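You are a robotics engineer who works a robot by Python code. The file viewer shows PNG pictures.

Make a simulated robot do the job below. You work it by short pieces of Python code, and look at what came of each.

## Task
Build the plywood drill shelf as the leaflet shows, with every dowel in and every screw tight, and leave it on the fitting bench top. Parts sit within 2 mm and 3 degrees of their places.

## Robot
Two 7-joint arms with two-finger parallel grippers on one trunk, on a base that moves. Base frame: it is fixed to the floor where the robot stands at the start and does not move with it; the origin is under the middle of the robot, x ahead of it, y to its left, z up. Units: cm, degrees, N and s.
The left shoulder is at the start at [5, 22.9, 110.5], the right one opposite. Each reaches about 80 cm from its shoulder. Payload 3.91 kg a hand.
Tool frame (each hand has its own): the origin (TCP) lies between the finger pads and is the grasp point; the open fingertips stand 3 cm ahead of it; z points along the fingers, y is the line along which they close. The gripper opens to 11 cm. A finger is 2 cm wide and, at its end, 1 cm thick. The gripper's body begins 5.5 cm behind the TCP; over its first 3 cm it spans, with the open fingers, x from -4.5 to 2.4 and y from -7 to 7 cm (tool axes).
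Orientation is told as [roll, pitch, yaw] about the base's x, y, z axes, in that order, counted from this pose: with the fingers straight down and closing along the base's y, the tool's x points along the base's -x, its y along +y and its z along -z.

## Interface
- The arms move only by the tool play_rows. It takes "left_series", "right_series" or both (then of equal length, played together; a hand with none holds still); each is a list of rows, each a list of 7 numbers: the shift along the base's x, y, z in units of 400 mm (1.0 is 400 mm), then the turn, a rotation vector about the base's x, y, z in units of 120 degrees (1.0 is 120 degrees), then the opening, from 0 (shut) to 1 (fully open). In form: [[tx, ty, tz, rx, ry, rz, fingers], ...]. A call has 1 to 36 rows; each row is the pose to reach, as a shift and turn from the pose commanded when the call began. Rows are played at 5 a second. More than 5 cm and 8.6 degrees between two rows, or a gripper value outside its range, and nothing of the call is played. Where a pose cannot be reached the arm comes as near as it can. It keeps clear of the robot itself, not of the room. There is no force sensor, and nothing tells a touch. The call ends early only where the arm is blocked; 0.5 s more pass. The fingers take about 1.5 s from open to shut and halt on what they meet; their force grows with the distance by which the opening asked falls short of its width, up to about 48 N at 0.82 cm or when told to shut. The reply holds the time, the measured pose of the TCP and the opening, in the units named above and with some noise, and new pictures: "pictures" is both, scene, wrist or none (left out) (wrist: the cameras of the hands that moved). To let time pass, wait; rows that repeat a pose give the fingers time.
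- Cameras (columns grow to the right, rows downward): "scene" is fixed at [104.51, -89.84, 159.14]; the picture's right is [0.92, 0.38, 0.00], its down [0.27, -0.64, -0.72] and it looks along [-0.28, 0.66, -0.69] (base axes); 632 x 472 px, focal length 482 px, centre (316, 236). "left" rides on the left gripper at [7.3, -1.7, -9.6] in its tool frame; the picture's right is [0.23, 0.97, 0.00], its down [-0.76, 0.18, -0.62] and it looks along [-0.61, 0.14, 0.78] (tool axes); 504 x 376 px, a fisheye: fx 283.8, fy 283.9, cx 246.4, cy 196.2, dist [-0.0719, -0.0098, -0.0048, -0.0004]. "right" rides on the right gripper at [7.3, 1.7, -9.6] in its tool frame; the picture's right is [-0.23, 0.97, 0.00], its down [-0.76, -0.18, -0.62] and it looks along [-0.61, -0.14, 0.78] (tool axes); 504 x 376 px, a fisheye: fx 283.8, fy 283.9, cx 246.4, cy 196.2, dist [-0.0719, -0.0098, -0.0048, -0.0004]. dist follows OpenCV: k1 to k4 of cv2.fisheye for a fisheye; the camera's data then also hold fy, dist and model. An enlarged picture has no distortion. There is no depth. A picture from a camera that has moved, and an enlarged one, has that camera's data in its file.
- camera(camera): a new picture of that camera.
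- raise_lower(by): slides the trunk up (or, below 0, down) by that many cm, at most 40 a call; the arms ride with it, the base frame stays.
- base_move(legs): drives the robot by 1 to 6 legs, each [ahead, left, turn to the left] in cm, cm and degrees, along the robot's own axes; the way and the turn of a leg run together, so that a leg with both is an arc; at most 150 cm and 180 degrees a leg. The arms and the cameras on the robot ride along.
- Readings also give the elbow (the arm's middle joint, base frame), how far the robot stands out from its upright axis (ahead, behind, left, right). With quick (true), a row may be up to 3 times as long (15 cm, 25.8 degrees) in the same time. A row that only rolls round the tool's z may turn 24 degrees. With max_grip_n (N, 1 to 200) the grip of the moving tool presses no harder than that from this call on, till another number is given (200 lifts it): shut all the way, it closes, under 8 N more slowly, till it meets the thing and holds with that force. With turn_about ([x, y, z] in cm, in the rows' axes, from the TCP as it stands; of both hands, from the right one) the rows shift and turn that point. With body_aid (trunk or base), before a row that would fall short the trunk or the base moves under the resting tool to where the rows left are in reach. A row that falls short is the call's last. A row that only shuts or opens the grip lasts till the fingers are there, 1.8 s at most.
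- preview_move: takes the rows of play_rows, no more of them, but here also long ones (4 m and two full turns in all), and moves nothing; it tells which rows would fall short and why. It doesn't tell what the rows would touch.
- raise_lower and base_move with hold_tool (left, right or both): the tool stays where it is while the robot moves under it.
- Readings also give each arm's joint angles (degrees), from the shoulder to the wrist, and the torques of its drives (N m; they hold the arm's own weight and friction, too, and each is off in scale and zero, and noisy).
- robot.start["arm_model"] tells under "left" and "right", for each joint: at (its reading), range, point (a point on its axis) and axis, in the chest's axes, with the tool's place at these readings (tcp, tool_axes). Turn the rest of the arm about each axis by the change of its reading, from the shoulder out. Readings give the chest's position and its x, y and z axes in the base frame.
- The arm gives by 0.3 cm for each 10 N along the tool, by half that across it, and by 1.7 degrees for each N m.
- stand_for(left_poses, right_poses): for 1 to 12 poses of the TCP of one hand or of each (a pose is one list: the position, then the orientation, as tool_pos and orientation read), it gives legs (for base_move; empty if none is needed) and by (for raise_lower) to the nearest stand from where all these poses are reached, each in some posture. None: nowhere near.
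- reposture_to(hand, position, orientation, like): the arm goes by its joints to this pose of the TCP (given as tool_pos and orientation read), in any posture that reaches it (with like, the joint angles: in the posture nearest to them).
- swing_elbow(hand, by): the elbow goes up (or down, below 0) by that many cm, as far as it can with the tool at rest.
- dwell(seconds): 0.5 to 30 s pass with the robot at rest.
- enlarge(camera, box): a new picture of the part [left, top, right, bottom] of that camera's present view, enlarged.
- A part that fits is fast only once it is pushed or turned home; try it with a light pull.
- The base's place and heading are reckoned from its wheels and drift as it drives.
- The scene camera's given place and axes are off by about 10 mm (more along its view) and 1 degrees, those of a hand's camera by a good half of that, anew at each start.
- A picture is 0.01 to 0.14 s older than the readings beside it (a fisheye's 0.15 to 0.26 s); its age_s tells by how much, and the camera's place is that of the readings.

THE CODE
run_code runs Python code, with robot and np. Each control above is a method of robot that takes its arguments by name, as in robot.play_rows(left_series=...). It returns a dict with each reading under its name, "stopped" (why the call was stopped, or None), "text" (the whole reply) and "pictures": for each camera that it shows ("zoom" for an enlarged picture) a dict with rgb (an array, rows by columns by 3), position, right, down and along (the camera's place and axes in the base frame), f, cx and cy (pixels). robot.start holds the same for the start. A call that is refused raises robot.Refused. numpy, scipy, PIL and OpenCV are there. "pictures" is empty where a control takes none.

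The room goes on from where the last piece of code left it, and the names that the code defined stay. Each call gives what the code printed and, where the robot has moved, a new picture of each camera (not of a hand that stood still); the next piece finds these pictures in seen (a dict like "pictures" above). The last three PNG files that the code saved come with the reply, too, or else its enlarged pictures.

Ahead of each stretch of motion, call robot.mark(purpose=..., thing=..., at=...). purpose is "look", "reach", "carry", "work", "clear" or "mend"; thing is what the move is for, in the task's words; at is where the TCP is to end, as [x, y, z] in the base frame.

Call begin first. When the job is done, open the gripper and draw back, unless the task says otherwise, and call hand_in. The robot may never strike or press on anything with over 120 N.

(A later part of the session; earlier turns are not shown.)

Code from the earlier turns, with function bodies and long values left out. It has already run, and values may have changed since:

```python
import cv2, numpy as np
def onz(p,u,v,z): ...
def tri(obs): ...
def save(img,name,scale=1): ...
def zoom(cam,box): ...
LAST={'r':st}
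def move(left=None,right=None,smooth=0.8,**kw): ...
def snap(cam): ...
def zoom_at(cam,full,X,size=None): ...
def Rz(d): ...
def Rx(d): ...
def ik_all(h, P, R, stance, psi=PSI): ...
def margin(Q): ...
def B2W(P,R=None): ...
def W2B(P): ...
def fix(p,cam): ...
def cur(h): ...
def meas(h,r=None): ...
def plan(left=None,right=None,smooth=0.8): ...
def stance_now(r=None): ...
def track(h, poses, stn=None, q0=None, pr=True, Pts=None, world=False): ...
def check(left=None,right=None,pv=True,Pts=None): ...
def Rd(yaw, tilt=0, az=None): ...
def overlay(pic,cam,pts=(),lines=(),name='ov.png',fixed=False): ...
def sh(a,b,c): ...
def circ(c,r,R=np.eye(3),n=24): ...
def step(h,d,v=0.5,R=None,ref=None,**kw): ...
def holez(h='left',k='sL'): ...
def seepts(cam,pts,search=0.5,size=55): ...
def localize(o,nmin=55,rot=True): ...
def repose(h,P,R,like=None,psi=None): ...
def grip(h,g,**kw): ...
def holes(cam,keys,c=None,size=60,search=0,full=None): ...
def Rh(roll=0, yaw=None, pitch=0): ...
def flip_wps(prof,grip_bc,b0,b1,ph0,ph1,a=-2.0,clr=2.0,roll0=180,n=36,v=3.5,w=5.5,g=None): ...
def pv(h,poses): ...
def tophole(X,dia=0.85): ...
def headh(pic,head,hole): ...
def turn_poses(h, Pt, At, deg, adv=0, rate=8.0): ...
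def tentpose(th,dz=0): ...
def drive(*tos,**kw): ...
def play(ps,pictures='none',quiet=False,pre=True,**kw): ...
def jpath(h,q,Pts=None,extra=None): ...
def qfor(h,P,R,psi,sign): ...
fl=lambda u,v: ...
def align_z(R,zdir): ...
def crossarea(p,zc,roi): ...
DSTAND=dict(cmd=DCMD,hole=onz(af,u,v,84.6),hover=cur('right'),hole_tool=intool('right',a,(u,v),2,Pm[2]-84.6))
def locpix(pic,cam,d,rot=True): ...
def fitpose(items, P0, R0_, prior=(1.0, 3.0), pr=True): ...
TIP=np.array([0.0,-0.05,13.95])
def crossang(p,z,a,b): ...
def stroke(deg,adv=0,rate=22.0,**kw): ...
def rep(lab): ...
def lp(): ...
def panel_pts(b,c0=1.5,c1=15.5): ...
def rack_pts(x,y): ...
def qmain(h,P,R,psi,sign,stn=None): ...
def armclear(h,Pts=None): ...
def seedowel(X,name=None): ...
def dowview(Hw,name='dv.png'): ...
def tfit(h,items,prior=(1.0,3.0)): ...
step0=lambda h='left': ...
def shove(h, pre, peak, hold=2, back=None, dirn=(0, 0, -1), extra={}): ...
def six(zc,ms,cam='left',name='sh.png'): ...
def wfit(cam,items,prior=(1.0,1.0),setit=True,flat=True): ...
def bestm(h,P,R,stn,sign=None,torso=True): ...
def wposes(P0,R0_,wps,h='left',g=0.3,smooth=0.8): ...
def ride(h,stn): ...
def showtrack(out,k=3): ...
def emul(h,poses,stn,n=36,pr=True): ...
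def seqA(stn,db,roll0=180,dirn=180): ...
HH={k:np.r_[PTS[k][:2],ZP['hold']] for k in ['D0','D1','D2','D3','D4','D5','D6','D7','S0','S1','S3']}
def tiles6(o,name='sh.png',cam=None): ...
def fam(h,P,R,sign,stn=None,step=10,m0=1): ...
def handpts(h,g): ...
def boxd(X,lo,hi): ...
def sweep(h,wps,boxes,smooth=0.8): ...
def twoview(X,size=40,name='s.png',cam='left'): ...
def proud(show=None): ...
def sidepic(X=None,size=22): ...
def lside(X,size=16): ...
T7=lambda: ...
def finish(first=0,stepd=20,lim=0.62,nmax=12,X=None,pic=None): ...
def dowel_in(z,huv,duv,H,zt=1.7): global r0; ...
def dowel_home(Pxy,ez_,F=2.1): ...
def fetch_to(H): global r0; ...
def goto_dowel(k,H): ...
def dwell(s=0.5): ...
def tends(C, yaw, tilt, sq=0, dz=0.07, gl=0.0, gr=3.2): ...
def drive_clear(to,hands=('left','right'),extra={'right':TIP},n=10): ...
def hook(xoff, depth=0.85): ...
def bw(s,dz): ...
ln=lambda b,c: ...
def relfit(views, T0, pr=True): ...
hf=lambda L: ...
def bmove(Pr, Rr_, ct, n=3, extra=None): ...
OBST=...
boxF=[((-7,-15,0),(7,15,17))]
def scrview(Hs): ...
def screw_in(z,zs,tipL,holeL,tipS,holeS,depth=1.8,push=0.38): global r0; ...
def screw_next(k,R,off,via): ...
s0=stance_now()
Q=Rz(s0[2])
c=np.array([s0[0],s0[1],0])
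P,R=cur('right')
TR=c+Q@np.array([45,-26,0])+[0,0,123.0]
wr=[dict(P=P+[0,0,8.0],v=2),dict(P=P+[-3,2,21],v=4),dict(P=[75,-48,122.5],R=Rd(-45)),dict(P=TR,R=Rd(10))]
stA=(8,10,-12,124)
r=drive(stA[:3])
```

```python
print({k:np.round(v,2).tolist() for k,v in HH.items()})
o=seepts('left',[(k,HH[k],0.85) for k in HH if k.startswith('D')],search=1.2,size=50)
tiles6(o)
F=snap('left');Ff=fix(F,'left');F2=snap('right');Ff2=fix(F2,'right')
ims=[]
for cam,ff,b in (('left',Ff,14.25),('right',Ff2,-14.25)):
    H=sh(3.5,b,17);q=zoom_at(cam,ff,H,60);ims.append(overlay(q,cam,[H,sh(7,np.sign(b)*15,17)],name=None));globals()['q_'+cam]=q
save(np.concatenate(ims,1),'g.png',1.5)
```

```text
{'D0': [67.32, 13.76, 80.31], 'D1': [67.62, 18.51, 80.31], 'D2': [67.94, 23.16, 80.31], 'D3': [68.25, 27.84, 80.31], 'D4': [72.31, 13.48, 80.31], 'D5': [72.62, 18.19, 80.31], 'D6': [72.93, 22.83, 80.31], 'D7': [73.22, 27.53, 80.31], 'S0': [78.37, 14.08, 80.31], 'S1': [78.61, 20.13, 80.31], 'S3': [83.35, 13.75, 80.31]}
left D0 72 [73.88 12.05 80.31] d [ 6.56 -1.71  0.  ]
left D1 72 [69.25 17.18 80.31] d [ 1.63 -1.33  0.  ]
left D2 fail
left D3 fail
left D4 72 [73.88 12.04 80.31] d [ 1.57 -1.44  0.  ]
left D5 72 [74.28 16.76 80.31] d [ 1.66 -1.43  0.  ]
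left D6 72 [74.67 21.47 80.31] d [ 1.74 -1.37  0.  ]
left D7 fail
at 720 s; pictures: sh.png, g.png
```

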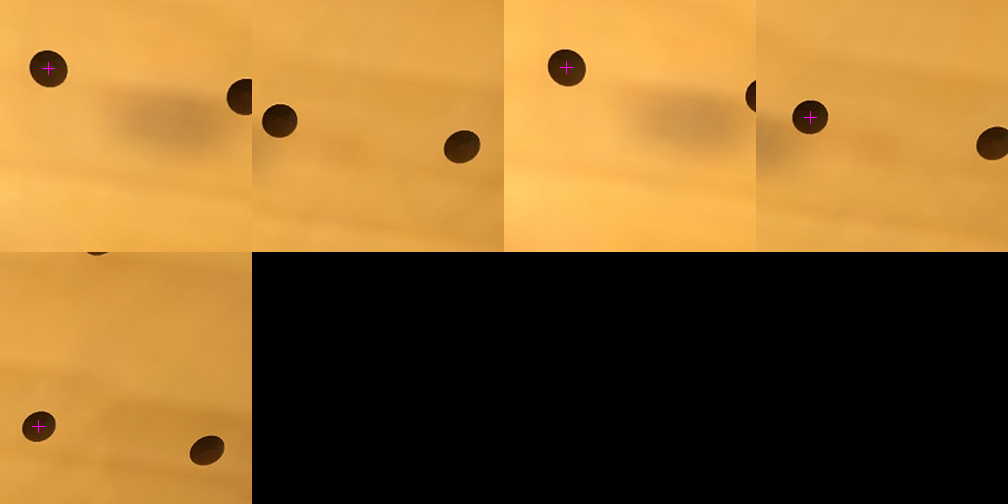

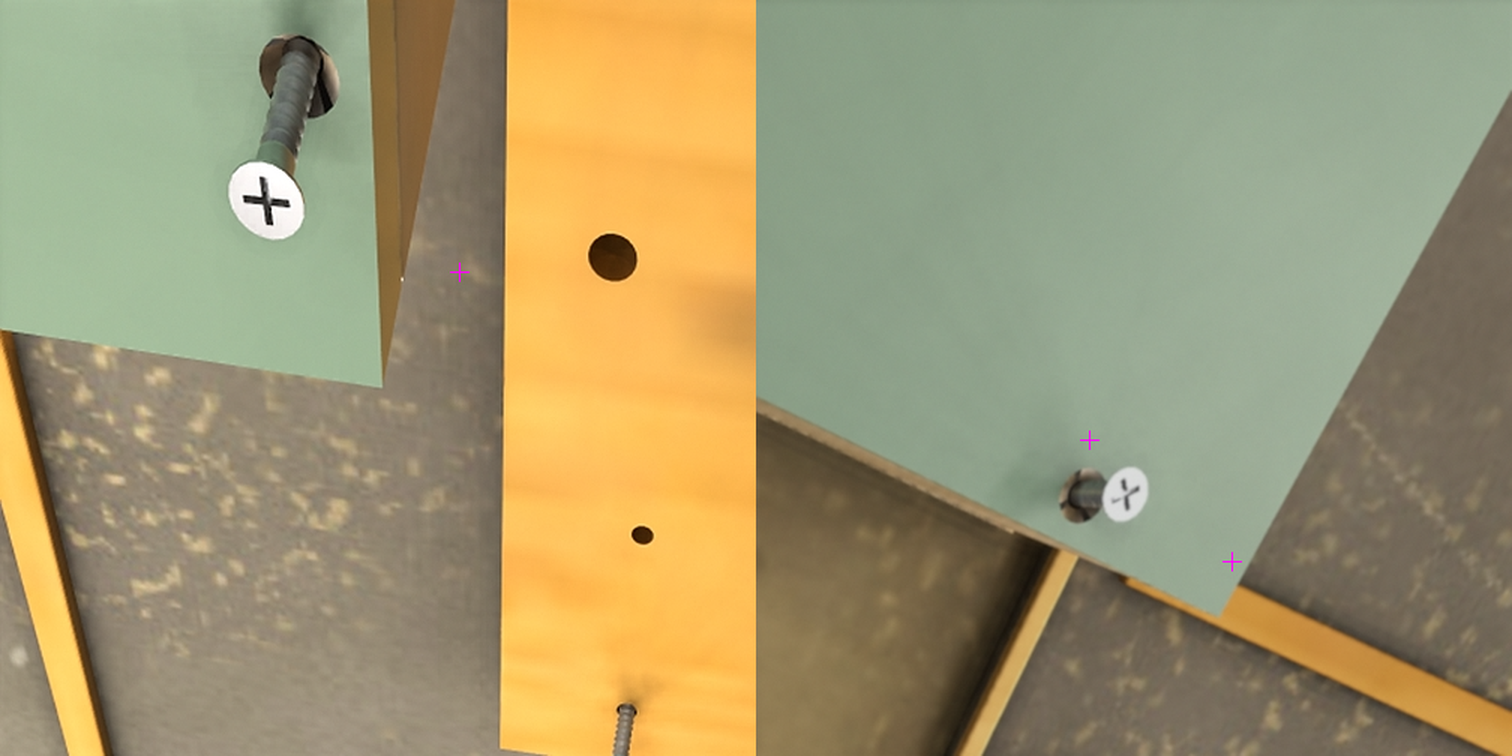

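```python
oo=[a for a in o if a['k'] in('D1','D4','D5','D6')]
HL=sh(3.5,14.25,17);HR=sh(3.5,-14.25,17)
xl=onz(fix(q_left,'left'),300/1.5,76/1.5,94.82);xr=onz(fix(q_right,'right'),(1082-756)/1.5,495/1.5,94.82);print(xl-HL,xr-HR)
oo+=[dict(n=72,X=xl,W=HL),dict(n=72,X=xr,W=HR)]
localize(oo);print(np.round(stance_now(),2))
xl=onz(fix(q_left,'left'),300/1.5,76/1.5,94.82);xr=onz(fix(q_right,'right'),(1082-756)/1.5,495/1.5,94.82);print(xl-HL,xr-HR)
hr=onz(fix(q_right,'right'),(1125-756)/1.5,494/1.5,96.9);hl=onz(fix(q_left,'left'),266/1.5,200/1.5,96.53);print(hr-xr,hl-xl)
Rg=Rh(180,None,15);G=sh(-3.0,0,8.5);print(G)
wl=[dict(P=[43,10,104],R=Rh(180,-8,35),g=0.4),dict(P=G-11*Rg[:,2],R=Rg),dict(P=G-7.5*Rg[:,2],v=2.5)]
sweep('left',wl,boxF);check(left=wl,Pts=OBST)
for yw in (0,20,38,50):
    m,q=bestm('right',HR+[0,0,17.3],Rd(yw),stance_now(),sign=1);print(yw,q.round())
```

```text
[ 1.5  -1.01  0.  ] [ 0.25 -0.78  0.  ]
stand [3.41 0.   6.3 ] dth 2.2 res 0.107
[  7.1    9.11 -10.4  123.89]
[ 0.08 -0.1   0.  ] [-0.08  0.02  0.  ]
[0.06 0.18 2.08] [-0.07 -0.06  1.71]
[50.7  -1.71 86.32]
sweep [15.3, 13.0, 10.8, 8.6, 6.5, 4.5, 3.1, 2.5, 2.7, 2.7, 1.1, 0.1]
left n 12 min margin -4.7 min clear -0.1 max jump 11 end q [48.0, 2.0, -114.0, 95.0, -24.0, -109.0, 112.0] E [ 38.   25.7 102.4] psi -112.0
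every row is in reach
0 [ 109.   31. -106.   81.  -73.   87. -143.]
20 [  90.   31.  -77.   81.  -92.  103. -160.]
38 [ 129.   18. -142.   81.  -44.   67.  167.]
50 [ 125.   23. -132.   81.  -53.   72.  160.]
at 720 s; pictures: scene
```

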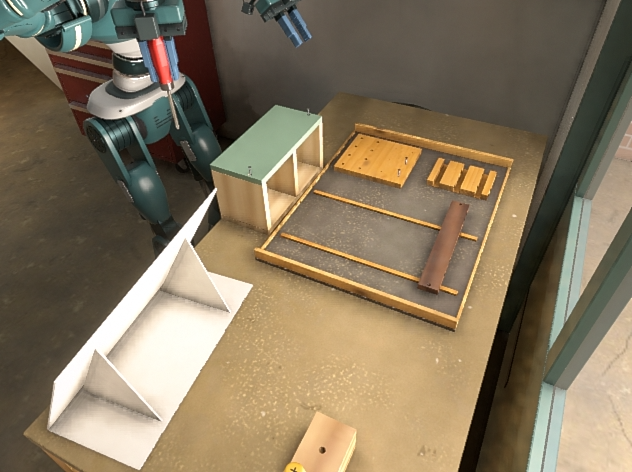

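```python
ps=plan(left=wl)['left'];out=track('left',ps,Pts=OBST)
for o_ in out: print(o_[0].round().tolist(),o_[1].round(),o_[2],round(o_[3],1),o_[5].round())
print(OBST.min(0),OBST.max(0), (np.abs(OBST[:,1])<20).sum(), OBST[np.abs(OBST[:,1])<20][:,2].max())
fam('left',G-11*Rg[:,2],Rg,-1)
```

```text
left n 12 min margin -4.7 min clear -0.1 max jump 11 end q [48.0, 2.0, -114.0, 95.0, -24.0, -109.0, 112.0] E [ 38.   25.7 102.4] psi -112.0
[81.0, 47.0, -73.0, 135.0, 51.0, -97.0, 80.0] [ 42.  48. 121.] -100.0 15.6 [ 52.  16. 113.]
[78.0, 43.0, -77.0, 140.0, 42.0, -101.0, 87.0] [ 43.  46. 119.] -100.0 13.1 [ 50.  15. 111.]
[75.0, 38.0, -84.0, 143.0, 31.0, -106.0, 94.0] [ 44.  43. 117.] -100.0 10.7 [ 48.  13. 108.]
[71.0, 31.0, -91.0, 143.0, 20.0, -112.0, 99.0] [ 44.  40. 115.] -102.0 8.7 [ 45.  11. 106.]
[71.0, 24.0, -101.0, 141.0, 13.0, -116.0, 107.0] [ 45.  36. 114.] -100.0 7.3 [ 43.  10. 104.]
[71.0, 17.0, -110.0, 135.0, 7.0, -118.0, 113.0] [ 45.  33. 113.] -98.0 4.6 [ 42.   8. 101.]
[68.0, 10.0, -115.0, 127.0, 2.0, -119.0, 117.0] [ 45.  29. 112.] -98.0 2.7 [42.  5. 98.]
[62.0, 6.0, -117.0, 119.0, -6.0, -120.0, 116.0] [ 43.  27. 108.] -102.0 3.4 [41.  3. 95.]
[54.0, 3.0, -117.0, 109.0, -16.0, -118.0, 114.0] [ 40.  26. 105.] -108.0 3.4 [41.  1. 92.]
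[48.0, 1.0, -115.0, 100.0, -24.0, -115.0, 111.0] [ 38.  26. 102.] -114.0 2.6 [41. -0. 90.]
[47.0, 1.0, -114.0, 96.0, -25.0, -111.0, 111.0] [ 38.  26. 102.] -114.0 0.8 [42. -1. 89.]
[48.0, 2.0, -114.0, 95.0, -24.0, -109.0, 112.0] [ 38.  26. 102.] -112.0 -0.1 [43. -1. 88.]
[ 43.9 -75.7  77.8] [ 61.71  12.79 104.5 ] 320 94.82
   130.0 [-31.0, -20.0, -39.0, 98.0, -106.0, -40.0, 80.0] [1.0, 22.0, 98.0] 3
   140.0 [-26.0, -14.0, -44.0, 98.0, -98.0, -47.0, 77.0] [3.0, 24.0, 96.0] 9
   150.0 [-20.0, -9.0, -50.0, 98.0, -91.0, -55.0, 77.0] [6.0, 26.0, 95.0] 14
   160.0 [-14.0, -5.0, -56.0, 98.0, -85.0, -62.0, 77.0] [9.0, 28.0, 94.0] 18
   170.0 [-8.0, -1.0, -62.0, 98.0, -79.0, -70.0, 78.0] [13.0, 29.0, 93.0] 22
   -180.0 [-1.0, 2.0, -69.0, 98.0, -73.0, -78.0, 80.0] [16.0, 30.0, 93.0] 25
   -170.0 [6.0, 4.0, -76.0, 98.0, -67.0, -85.0, 83.0] [20.0, 30.0, 93.0] 27
   -160.0 [14.0, 6.0, -83.0, 98.0, -61.0, -92.0, 86.0] [24.0, 30.0, 94.0] 23
   -150.0 [21.0, 6.0, -91.0, 98.0, -54.0, -98.0, 90.0] [27.0, 30.0, 95.0] 17
   -140.0 [29.0, 5.0, -98.0, 98.0, -47.0, -104.0, 95.0] [31.0, 29.0, 96.0] 11
   -130.0 [36.0, 4.0, -106.0, 98.0, -39.0, -109.0, 101.0] [34.0, 28.0, 98.0] 6
   -120.0 [43.0, 1.0, -113.0, 98.0, -30.0, -114.0, 108.0] [36.0, 26.0, 101.0] 1
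at 720 s; pictures: none, as the robot has not moved
```

```python
PG=G-12*Rg[:,2]
for psi in (-145,-155):
    q=qfor('left',PG,Rg,psi,-1);print(q.round());jpath('left',q,OBST)
```

```text
[  25.    5.  -96.   99.  -50. -103.   93.]
[([53, 17, 114], 16.8), ([55, 16, 111], 13.3), ([56, 14, 107], 9.7), ([56, 13, 104], 6.0), ([56, 11, 100], 2.7), ([55, 9, 97], 1.5), ([53, 8, 94], 0.8), ([50, 6, 92], -0.5), ([47, 3, 90], 3.1), ([43, 1, 90], 1.6), ([39, -1, 89], 4.2)]
[ 18.   6. -89.  99. -58. -97.  88.]
[([53, 17, 114], 16.8), ([55, 15, 111], 13.4), ([56, 14, 107], 9.7), ([57, 12, 104], 6.2), ([56, 11, 100], 3.0), ([55, 9, 97], 2.0), ([53, 7, 94], 0.4), ([50, 5, 92], -0.5), ([47, 3, 90], 3.1), ([43, 1, 89], 1.5), ([39, -1, 89], 4.2)]
at 720 s; pictures: none, as the robot has not moved
```

```python
boxP=[((-7,-15,0),(7,15,1.5)),((-7,-15,15.5),(7,15,17)),((-7,-15,0),(7,-13.5,17)),((-7,13.5,0),(7,15,17)),((-7,-0.75,0),(7,0.75,17))]
G=sh(-3.8,0,8.5);PG=G-11*Rg[:,2]
for Pm_,pit in (([41,10,103],35),([40,8,100],35),([42,12,104],40)):
  for psi in (-140,-150):
    try:
        Ri=Rh(180,-8,pit);q=qfor('left',np.array(Pm_,float),Ri,psi,-1);print(Pm_,psi,q.round(),round(float(margin(q))));jpath('left',q,OBST)
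        ps=wposes(Pm_,Ri,[dict(P=PG,R=Rg),dict(P=G)]);track('left',ps,q0=q,Pts=OBST,world=True)
    except Exception as e: print(Pm_,psi,e)
```

```text
[41, 10, 103] -140 min() iterable argument is empty
[41, 10, 103] -150 [  22.   18.  -68.  143.  -28. -113.   58.] 1
[([53, 17, 114], 16.8), ([53, 16, 112], 14.4), ([52, 14, 110], 12.3), ([51, 13, 108], 10.6), ([50, 12, 107], 9.2), ([49, 11, 106], 8.2), ([47, 10, 105], 7.6), ([46, 10, 104], 7.2), ([44, 9, 104], 7.0), ([43, 10, 103], 7.2), ([41, 10, 103], 7.7)]
left n 9 min margin 3.9 min clear -1.4 max jump 10 end q [26.0, 6.0, -82.0, 85.0, -49.0, -83.0, 94.0] E [30.  29.3 96.1] psi -142.0
[40, 8, 100] -140 min() iterable argument is empty
[40, 8, 100] -150 [  22.   17.  -74.  138.  -30. -111.   64.] 4
[([53, 17, 114], 16.8), ([53, 16, 112], 14.1), ([53, 14, 109], 11.6), ([52, 13, 107], 9.4), ([51, 12, 105], 7.6), ([49, 11, 104], 6.3), ([48, 10, 102], 5.5), ([46, 9, 101], 4.7), ([44, 8, 101], 4.0), ([42, 8, 100], 4.5), ([40, 8, 100], 5.7)]
left n 8 min margin 6.2 min clear -1.4 max jump 10 end q [29.0, 6.0, -85.0, 85.0, -46.0, -85.0, 96.0] E [31.2 29.2 96.8] psi -138.0
[42, 12, 104] -140 min() iterable argument is empty
[42, 12, 104] -150 min() iterable argument is empty
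at 720 s; pictures: none, as the robot has not moved
```

```python
P,R=cur('left');fam('left',P,R,-1)
for wl in ([dict(P=[44,10,104],R=Rh(180,-8,25),g=0.4),dict(P=PG+[-0.5,1,2],R=Rg),dict(P=PG+2*Rg[:,2],v=2.5)],
           [dict(P=[45,6,106],R=Rh(180,-8,20),g=0.4),dict(P=[40.5,0,97],R=Rg),dict(P=PG),dict(P=PG+2*Rg[:,2],v=2.5)]):
    sweep('left',wl,boxP)
    for psi in (-140,-155):
        q=qfor('left',P,R,psi,-1);out=track('left',plan(left=wl)['left'],q0=q,Pts=OBST)
```

```text
-120.0 [61.0, 40.0, -48.0, 133.0, 45.0, -110.0, 64.0] [42.0, 45.0, 113.0] 5
   -110.0 [71.0, 45.0, -58.0, 133.0, 51.0, -103.0, 71.0] [42.0, 47.0, 117.0] 11
   -100.0 [83.0, 49.0, -72.0, 133.0, 56.0, -95.0, 76.0] [42.0, 49.0, 122.0] 11
   -90.0 [97.0, 51.0, -86.0, 133.0, 59.0, -88.0, 81.0] [41.0, 49.0, 126.0] 11
   -80.0 [111.0, 50.0, -101.0, 133.0, 63.0, -79.0, 86.0] [40.0, 49.0, 131.0] 11
   -70.0 [124.0, 47.0, -115.0, 133.0, 65.0, -71.0, 90.0] [39.0, 48.0, 136.0] 11
   -70.0 [-56.0, 133.0, 65.0, 133.0, 65.0, -71.0, 90.0] [39.0, 48.0, 136.0] 10
   -60.0 [134.0, 42.0, -127.0, 133.0, 67.0, -63.0, 94.0] [37.0, 47.0, 140.0] 11
   -60.0 [-46.0, 138.0, 53.0, 133.0, 67.0, -63.0, 94.0] [37.0, 47.0, 140.0] 9
   -50.0 [143.0, 36.0, -137.0, 133.0, 69.0, -54.0, 98.0] [36.0, 45.0, 144.0] 10
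   -50.0 [-37.0, 144.0, 43.0, 133.0, 69.0, -54.0, 98.0] [36.0, 45.0, 144.0] 3
   -40.0 [150.0, 29.0, -145.0, 133.0, 70.0, -45.0, 103.0] [34.0, 42.0, 147.0] 2
sweep [15.2, 12.8, 10.5, 8.2, 5.8, 3.8, 3.3, 3.3, 3.9, 3.3, 2.8]
Traceback (most recent call last):
  File "code245", line 6, in <module>
    q=qfor('left',P,R,psi,-1);out=track('left',plan(left=wl)['left'],q0=q,Pts=OBST)
  File "code79", line 29, in qfor
    c=[a for a in Q if margin(a)>0 and a[5]*sign>0];return min(c,key=lambda a:np.abs(a-q0).sum())
                                                           ~~~^^^^^^^^^^^^^^^^^^^^^^^^^^^^^^^^^^^
ValueError: min() iterable argument is empty
at 720 s; pictures: none, as the robot has not moved
```

```python
def psirange(h,wps,sign=-1):
    for P_,R_,g_ in plan(**{h:wps})[h]:
        P_,R_=B2W(P_,R_);Q_,E_,ps_=ik_all(h,P_,R_,stance_now(),np.arange(-180,180,4.));m=margin(Q_);k=(m>2)&(Q_[:,5]*sign>0)
        pp=(ps_[k]-90)%360+90-360
        print(P_.round().astype(int).tolist(),(pp.min(),pp.max()) if k.any() else None,round(float(m[Q_[:,5]*sign>0].max())),end=' | ')
    print()
wl=[dict(P=[46,17,99],R=Rh(180,-8,42),g=0.4),dict(P=[40.5,8,92],R=Rh(180,-12,28)),dict(P=PG,R=Rg),dict(P=PG+2*Rg[:,2],v=2.5)]
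sweep('left',wl,boxP);psirange('left',wl);check(left=wl,Pts=OBST)
wl2=[dict(P=[48,20,96],R=Rh(180,-15,35),g=0.4),dict(P=[41,12,90],R=Rh(180,-20,20)),dict(P=PG,R=Rg),dict(P=PG+2*Rg[:,2],v=2.5)]
sweep('left',wl2,boxP);psirange('left',wl2);check(left=wl2,Pts=OBST)
```

```text
sweep [14.7, 11.3, 7.9, 4.5, 1.7, 1.2, 1.4, 2.1, 3.6, 4.1, 3.7, 2.8]
[53, 17, 112] (np.float64(-124.0), np.float64(-44.0)) 9 | [51, 17, 109] (np.float64(-196.0), np.float64(-44.0)) 5 | [49, 17, 106] None 2 | [48, 17, 102] None 1 | [46, 16, 99] None 2 | [44, 14, 97] (np.float64(-216.0), np.float64(-52.0)) 5 | [42, 11, 95] (np.float64(-224.0), np.float64(-56.0)) 10 | [41, 8, 93] (np.float64(-232.0), np.float64(-60.0)) 16 | [40, 5, 91] (np.float64(-236.0), np.float64(-60.0)) 26 | [40, 2, 90] (np.float64(-236.0), np.float64(-124.0)) 32 | [40, -1, 89] (np.float64(-228.0), np.float64(-124.0)) 28 | [41, -1, 89] (np.float64(-228.0), np.float64(-116.0)) 28 | 
left n 12 min margin 0.6 min clear 0.8 max jump 12 end q [40.0, 3.0, -108.0, 97.0, -34.0, -109.0, 105.0] E [35.2 27.1 99.6] psi -124.0
every row is in reach
sweep [14.6, 11.0, 7.5, 4.3, 2.5, 0.7, 0.0, 1.9, 2.2, 3.5, 4.2, 3.7, 2.8]
[53, 17, 112] (np.float64(-128.0), np.float64(-44.0)) 9 | [52, 18, 108] (np.float64(-196.0), np.float64(-48.0)) 4 | [51, 18, 105] None 2 | [49, 19, 101] None 1 | [48, 19, 97] (np.float64(-204.0), np.float64(-60.0)) 3 | [46, 18, 95] (np.float64(-208.0), np.float64(-64.0)) 6 | [44, 16, 93] (np.float64(-220.0), np.float64(-68.0)) 10 | [42, 13, 91] (np.float64(-228.0), np.float64(-76.0)) 15 | [41, 10, 90] (np.float64(-240.0), np.float64(-80.0)) 21 | [40, 6, 90] (np.float64(-240.0), np.float64(-104.0)) 29 | [40, 2, 89] (np.float64(-236.0), np.float64(-120.0)) 34 | [40, -1, 89] (np.float64(-232.0), np.float64(-124.0)) 28 | [41, -1, 89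] (np.float64(-228.0), np.float64(-116.0)) 28 | 
left n 13 min margin 1.4 min clear 1.6 max jump 15 end q [30.0, 6.0, -98.0, 97.0, -45.0, -103.0, 96.0] E [31.3 29.  96.8] psi -138.0
every row is in reach
at 720 s; pictures: scene
```

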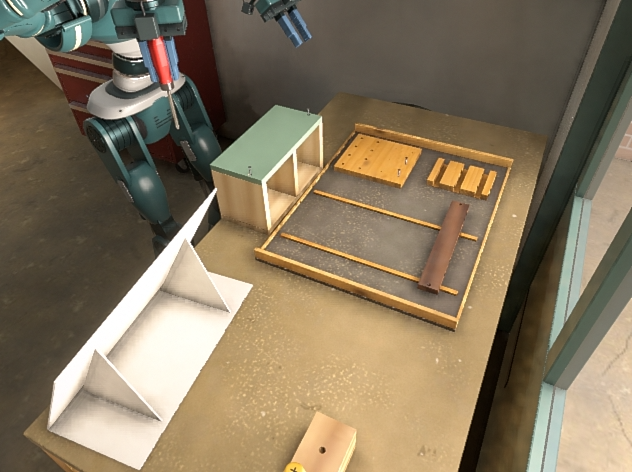

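```python
wl=[dict(P=[46,5,105],R=Rh(180,-22,38),g=0.4),dict(P=[40.3,1,96],R=Rh(180,-20,25)),dict(P=PG+[0,0.5,0],R=Rh(180,-10,15)),dict(P=PG+2*Rg[:,2],R=Rg,v=2.5)]
sweep('left',wl,boxP);psirange('left',wl);check(left=wl,Pts=OBST)
print(LAST['r']['right_joint angles'])
HV=HR+[0.06,0.15,2.1+1.2+13.95]
for yw in (10,15,20,25):
    wr=[dict(P=HV+[-2,-2,5],R=Rd(yw-15)),dict(P=HV,R=Rd(yw),v=2.5)];check(right=wr,Pts=OBST,pv=False)
```

```text
sweep [15.3, 13.2, 11.1, 9.0, 6.6, 3.8, 2.5, 2.4, 3.0, 3.6, 2.8]
[53, 15, 113] (np.float64(-124.0), np.float64(-40.0)) 10 | [51, 13, 111] (np.float64(-128.0), np.float64(-32.0)) 7 | [49, 10, 109] (np.float64(-192.0), np.float64(-24.0)) 6 | [47, 7, 107] (np.float64(-196.0), np.float64(-16.0)) 7 | [45, 5, 104] (np.float64(-204.0), np.float64(-12.0)) 8 | [43, 3, 101] (np.float64(-212.0), np.float64(-24.0)) 11 | [42, 2, 98] (np.float64(-224.0), np.float64(-40.0)) 16 | [40, 1, 95] (np.float64(-232.0), np.float64(-52.0)) 23 | [40, 0, 91] (np.float64(-232.0), np.float64(-64.0)) 33 | [40, -1, 89] (np.float64(-232.0), np.float64(-116.0)) 30 | [41, -1, 89] (np.float64(-228.0), np.float64(-116.0)) 28 | 
left n 11 min margin 3.0 min clear 2.1 max jump 12 end q [43.0, 2.0, -111.0, 97.0, -30.0, -111.0, 108.0] E [ 36.2  26.4 100.5] psi -120.0
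every row is in reach
[113.4, 50.9, -88.9, 95.4, -73.2, 107.6, -83.3]
right n 12 min margin 8.1 min clear 13.8 max jump 6 end q [96.0, 32.0, -86.0, 81.0, -86.0, 98.0, -150.0] E [ 32.  -33.6 126.9] psi 92.0
right n 12 min margin 8.1 min clear 13.8 max jump 7 end q [96.0, 32.0, -86.0, 81.0, -86.0, 98.0, -155.0] E [ 32.  -33.6 126.9] psi 92.0
right n 13 min margin 8.1 min clear 13.8 max jump 7 end q [96.0, 32.0, -86.0, 81.0, -86.0, 98.0, -160.0] E [ 32.  -33.6 126.9] psi 92.0
right n 14 min margin 6.5 min clear 13.8 max jump 7 end q [96.0, 32.0, -86.0, 81.0, -86.0, 98.0, -165.0] E [ 32.  -33.6 126.9] psi 92.0
at 720 s; pictures: scene
```

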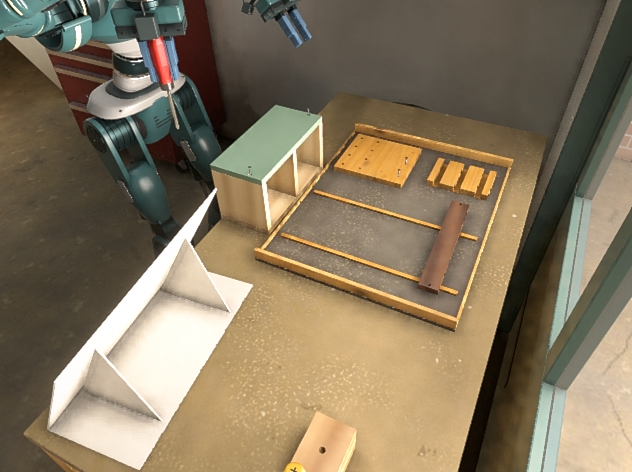

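```python
wr=[dict(P=HV+[-2,-2,5],R=Rd(5)),dict(P=HV,R=Rd(20),v=2.5)]
robot.mark(purpose='reach',thing='shelf (to steady it) and right top screw',at=W2B(HV).tolist())
move(left=wl,right=wr,smooth=0.6);dwell()
F=snap('left');Ff=fix(F,'left')
z=zoom_at('left',Ff,sh(-7,0,8),170);save(overlay(z,'left',[],[[sh(-7,-0.75,1.5),sh(-7,-0.75,15.5),sh(-7,0.75,15.5),sh(-7,0.75,1.5)]],name=None),'g.png',1.5)
def drvview(H,hh,size=30,rs=50):
    S=snap('scene');zs=zoom_at('scene',fix(S,'scene'),H+[0,0,hh+0.4],size)
    F=snap('right');zr=zoom_at('right',fix(F,'right'),H+[0,0,hh+0.4],rs);P,R=meas('right');t=P+R@TIP
    a=overlay(zs,'scene',[H+[0,0,hh],t],name=None);b=overlay(zr,'right',[H+[0,0,hh],t],name=None)
    im=np.zeros((504,632+504,3),np.uint8);im[:472,:632]=a;im[:,632:]=b;save(im,'s.png',1.5);return zs,zr
zs,zr=drvview(HR,2.1)
```

```text
left [36.24, -3.27, 88.83] [-0.7, -75.0, -9.6] w 4.43 err [-0.25 -0.14  0.18] [-0.18  0.03  0.18] q [38.6, 3.4, -107.3, 97.1, -35.1, -109.4, 104.0]
right [49.68, -19.97, 112.07] [0.1, 0.0, 13.8] w 2.66 err [-0.03 -0.06  0.  ] [0.1  0.02 0.1 ] q [99.2, 31.6, -90.9, 81.0, -82.8, 95.1, -161.0]
at 723 s; pictures: scene, right, left, g.png, s.png
```

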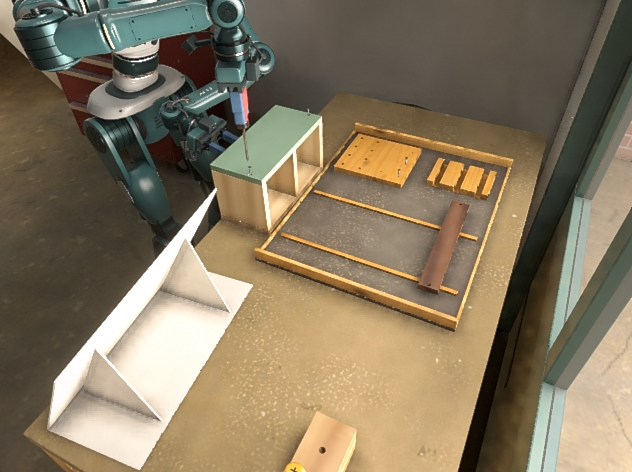

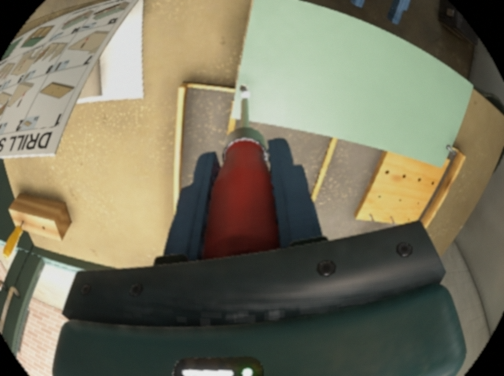

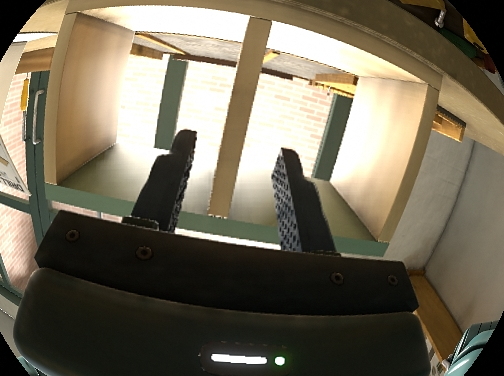

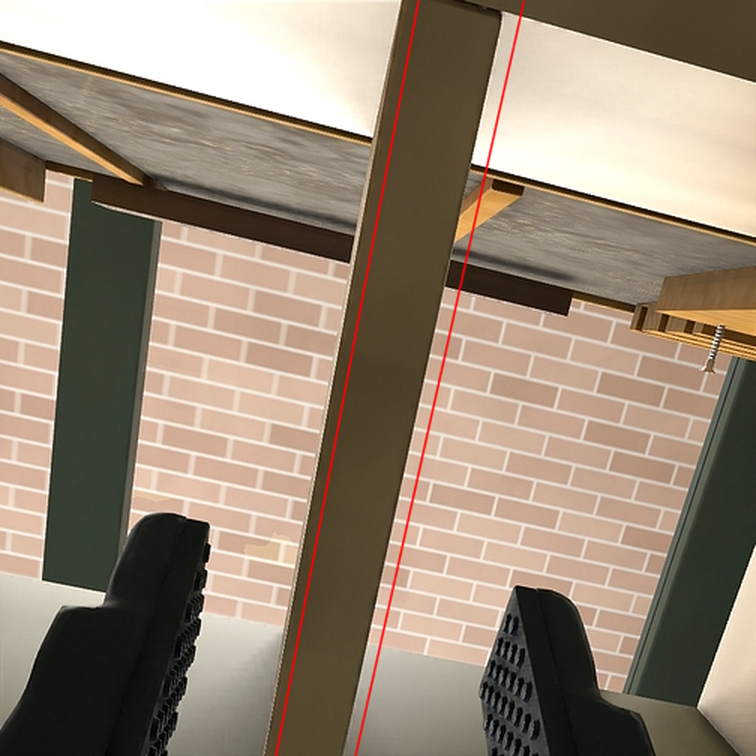

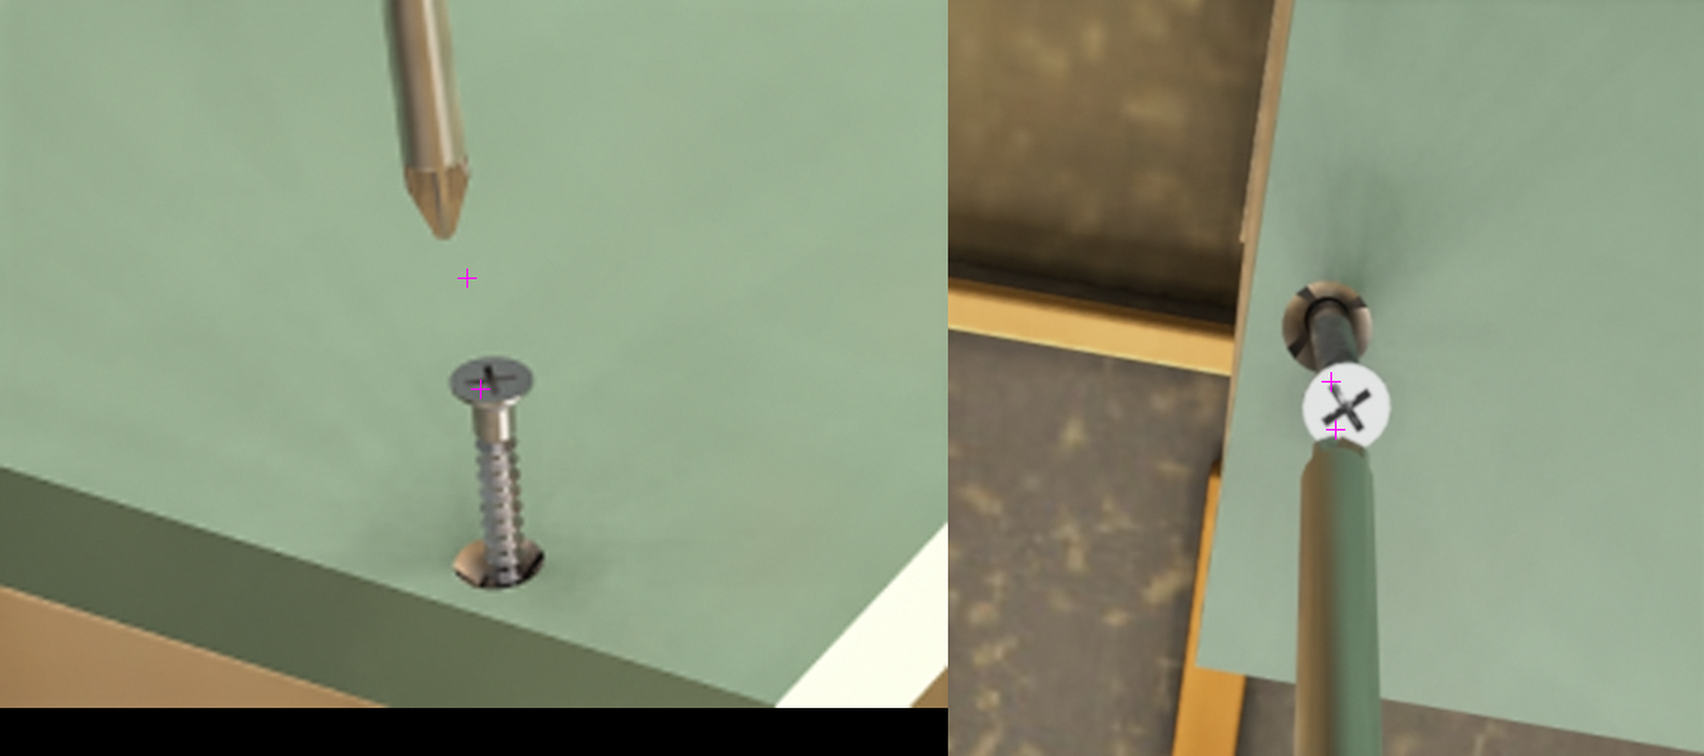

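```python
P,R=cur('left');Pm,_=meas('left');e=Pm-P
G=sh(-3.8,-0.27,8.5)-[0,e[1]*0.7,0]
wl=[dict(P=G-3*Rg[:,2],v=2.5),dict(P=G,v=1.5,g=0.25)];sweep('left',wl,boxP)
robot.mark(purpose='reach',thing='shelf (to steady it)',at=W2B(G).tolist())
move(left=wl,smooth=0.5);r0=LAST['r'];grip('left',0.0,max_grip_n=200);step0('left')
def drvtri(zs,zr,pS,pR):
    return tri([(fix(zs,'scene'),pS[0]/1.5,pS[1]/1.5),(fix(zr,'right'),(pR[0]-948)/1.5,pR[1]/1.5)])
t_,e1=drvtri(zs,zr,(444,237),(1338,437));h_,e2=drvtri(zs,zr,(491,380),(1347,407));o_,e3=drvtri(zs,zr,(499,564),(1327,326));print(t_,h_,o_,np.round(e1+e2+e3,2))
Pm,Rm=meas('right');print('tip in tool',Rm.T@(t_-Pm),'head-hole',h_-o_,'head-tip',h_-t_)
zs,zr=drvview(HR,2.1)
```

```text
sweep [2.0, 1.3, 1.3, 1.0, 0.6, 0.4]
left [44.94, -5.04, 86.36] [0.4, -75.2, -10.6] w 2.75 err [-0.06 -0.13  0.04] [ 0.06 -0.22  0.25] q [40.3, 5.0, -99.8, 84.6, -33.5, -93.5, 105.6]
left [44.94, -4.95, 86.44] [0.3, -75.3, -10.6] w 1.49 err [-0.06 -0.04  0.12] [ 0.02 -0.31  0.15] q [40.3, 5.1, -99.9, 84.8, -33.7, -93.5, 105.6]
cmd [49.89 -1.86 86.32] meas [49.83 -1.9  86.44] err [-0.06 -0.04  0.12] rot [ 0.05 -0.3   0.15] F [ 1.3 -2.6  0.3  0.3  0.2  0.2]
[ 56.04 -16.37  98.59] [ 56.28 -16.27  96.99] [ 56.2  -16.47  94.98] [0.04 0.04 0.06 0.06 0.06 0.06]
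tip in tool [ 0.13 -0.04 13.51] head-hole [0.08 0.19 2.01] head-tip [ 0.24  0.09 -1.6 ]
at 726 s; pictures: scene, left, s.png
```

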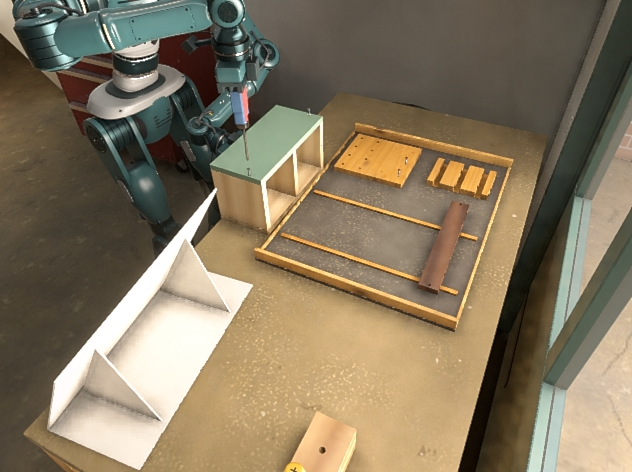

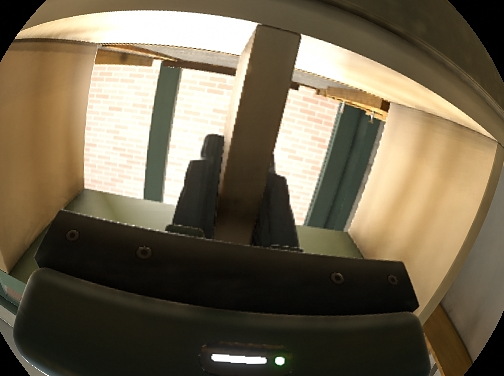

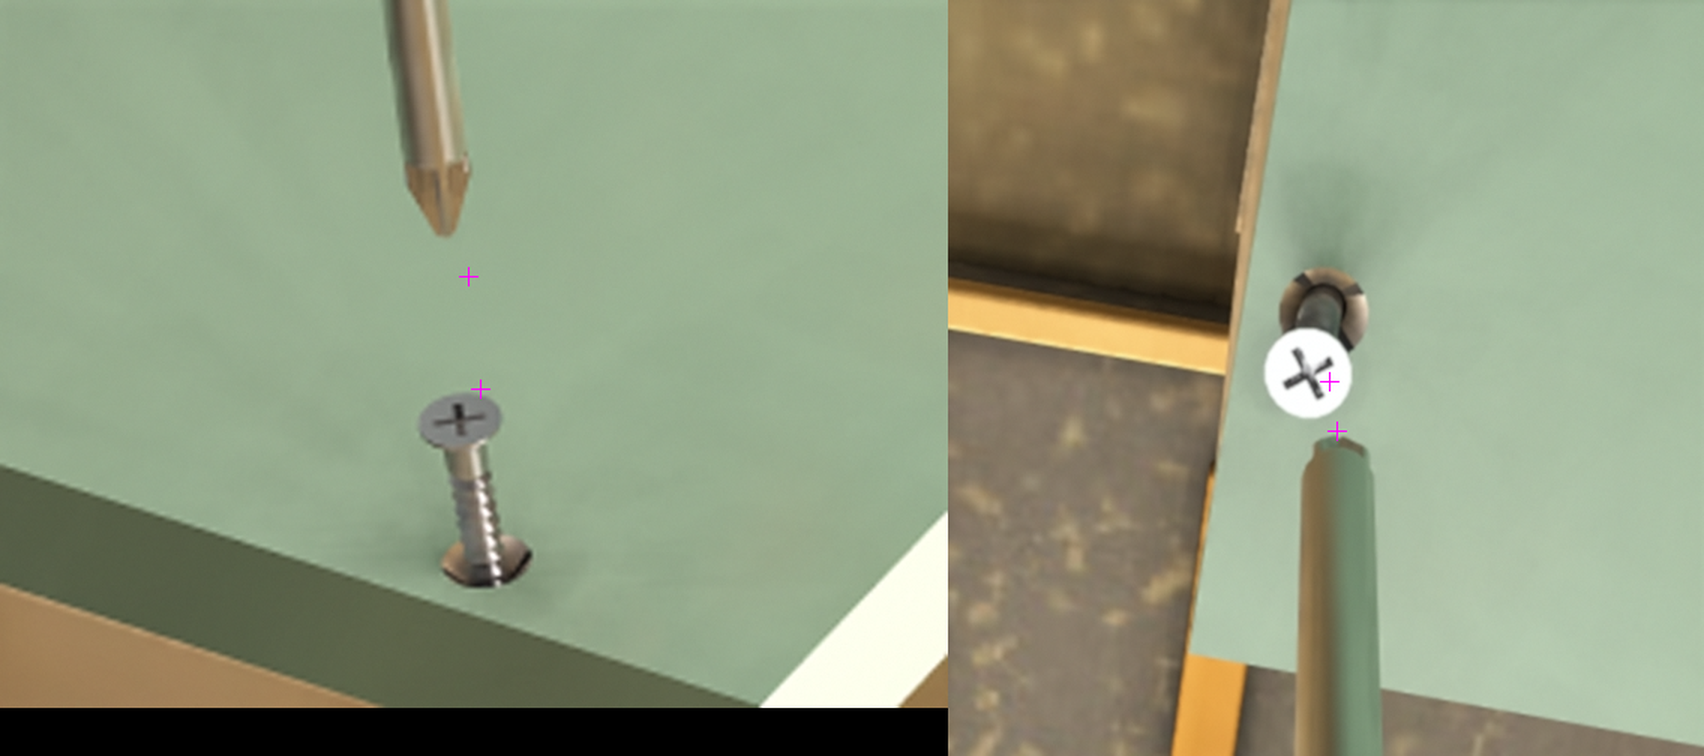

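```python
t_,e1=drvtri(zs,zr,(445,234),(1338,437));h_,e2=drvtri(zs,zr,(460,420),(1308,373));o_,e3=drvtri(zs,zr,(487,561),(1323,312));print(t_,h_,o_,np.round(e1+e2+e3,2),'head-hole',h_-o_)
P,R=cur('right');r0=LAST['r'];Pm0=meas('right')[0]
A=P+h_-t_;B=P+np.r_[(o_-t_)[:2],(h_-t_)[2]]
robot.mark(purpose='work',thing='right top screw',at=W2B(B+[0,0,-0.7]).tolist())
move(right=[dict(P=A+[0,0,0.3],v=0.7),dict(P=A+[0,0,-0.2],v=0.3),dict(P=B+[0,0,-0.3],v=0.3),dict(P=B+[0,0,-0.85],v=0.3)],smooth=0.2,quiet=True);dwell();step0('right')
print('tip below head top',(Pm0[2]+(h_-t_)[2]-meas('right')[0][2]).round(2))
HR2=o_-[0,0,o_[2]-94.82];zs,zr=drvview(HR2,1.75)
```

```text
[ 56.04 -16.35  98.61] [ 56.11 -16.63  96.73] [ 56.08 -16.5   95.  ] [0.04 0.04 0.06 0.06 0.05 0.05] head-hole [ 0.03 -0.13  1.73]
cmd [ 56.25 -16.39 109.34] meas [ 56.19 -16.28 109.87] err [-0.07  0.11  0.53] rot [0. 0. 0.] F [ 0.7  1.7 -9.9 -0.1  0.  -0. ]
tip below head top 0.35
at 728 s; pictures: scene, right, s.png
```

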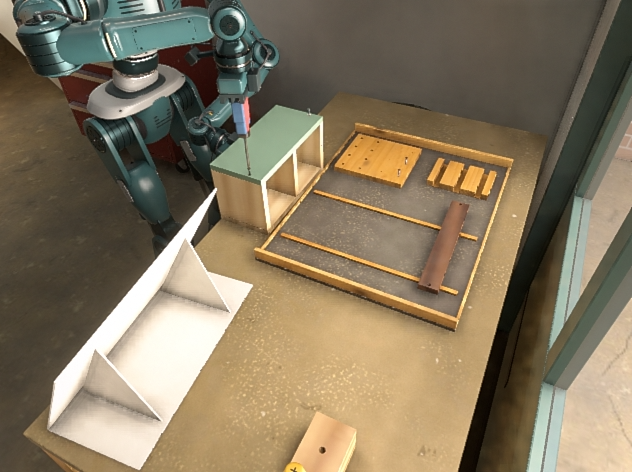

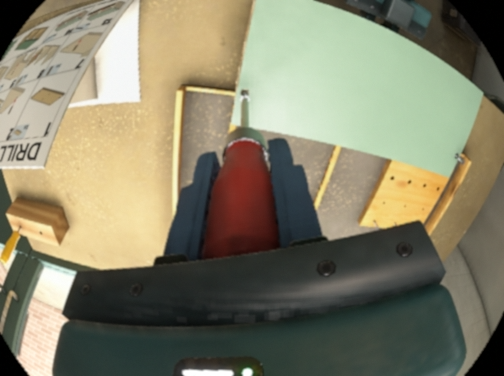

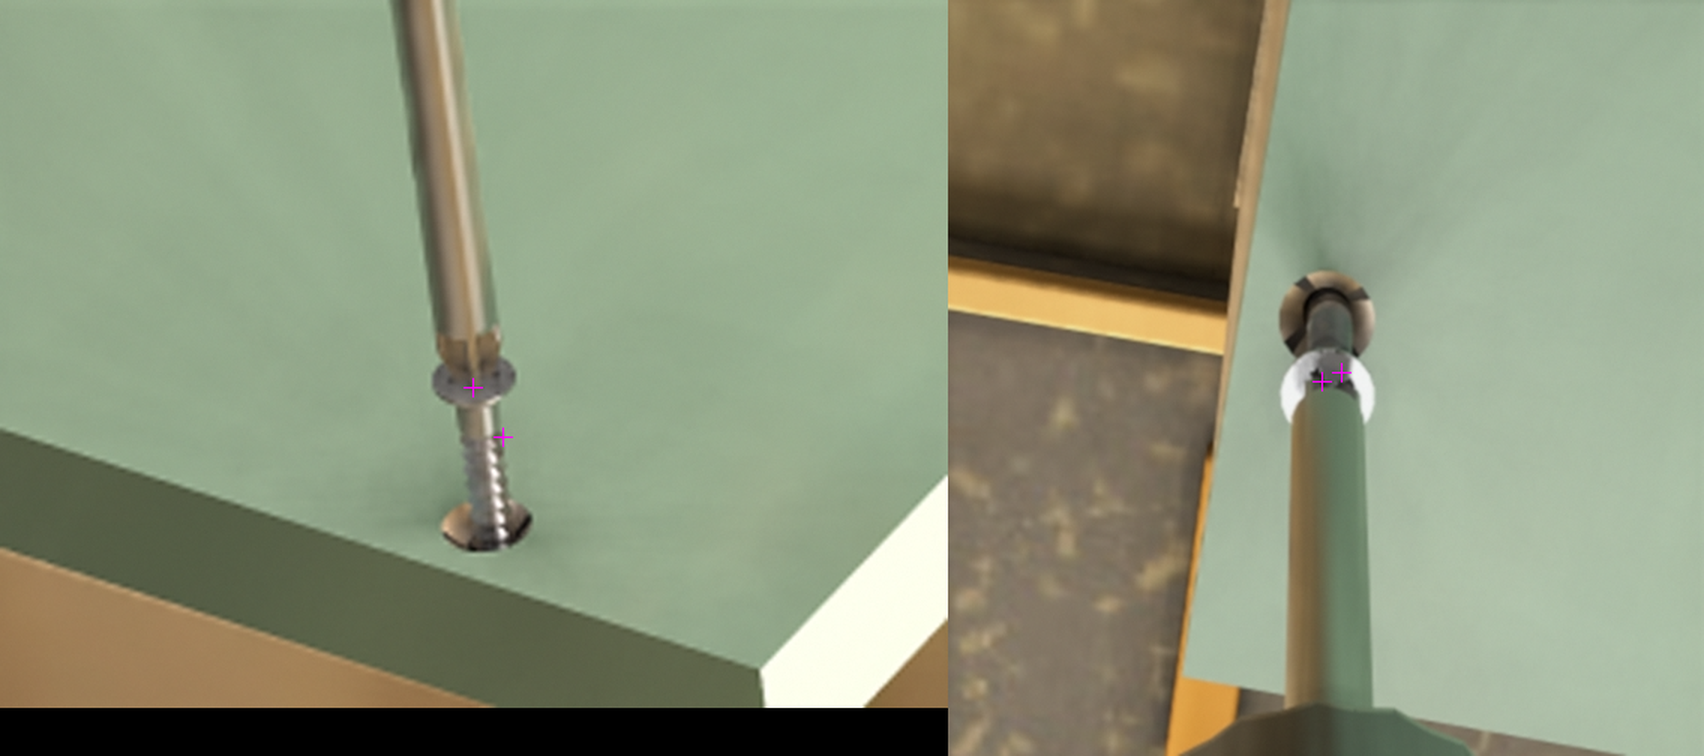

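```python
robot.mark(purpose='work',thing='right top screw',at=W2B(cur('right')[0]+[0,0,-1.75]).tolist())
rep('start')
for i in range(3):
    stroke(320,0.16+0.09,rate=23);rep('fwd')
    stroke(-320,0,rate=23);rep('back')
zs,zr=drvview(HR2,1.27)
```

```text
start t 727.9 z 109.87 err [-0.07  0.11  0.53] rot [0. 0. 0.] J7 -160.7 T7 -0.02 w 2.66
fwd t 731.5 z 109.7 err [-0.09 -0.08  0.61] rot [0.05 0.09 0.2 ] J7 157.7 T7 0.07 w 2.66
back t 734.9 z 109.8 err [-0.03 -0.03  0.71] rot [-0.29  0.21 -0.5 ] J7 -160.5 T7 -0.08 w 2.66
fwd t 738.3 z 109.64 err [-0.12 -0.01  0.8 ] rot [-0.27 -0.07  0.4 ] J7 157.7 T7 0.08 w 2.66
back t 741.7 z 109.64 err [-0.09 -0.05  0.8 ] rot [-0.14  0.38 -0.3 ] J7 -160.6 T7 -0.08 w 2.66
fwd t 745.1 z 109.47 err [-0.08 -0.08  0.88] rot [-0.38  0.34  0.4 ] J7 157.4 T7 0.19 w 2.66
back t 748.4 z 109.47 err [-0.12 -0.1   0.88] rot [-0.14  0.38  0.  ] J7 -160.8 T7 -0.06 w 2.66
at 748 s; pictures: scene, right, s.png
```

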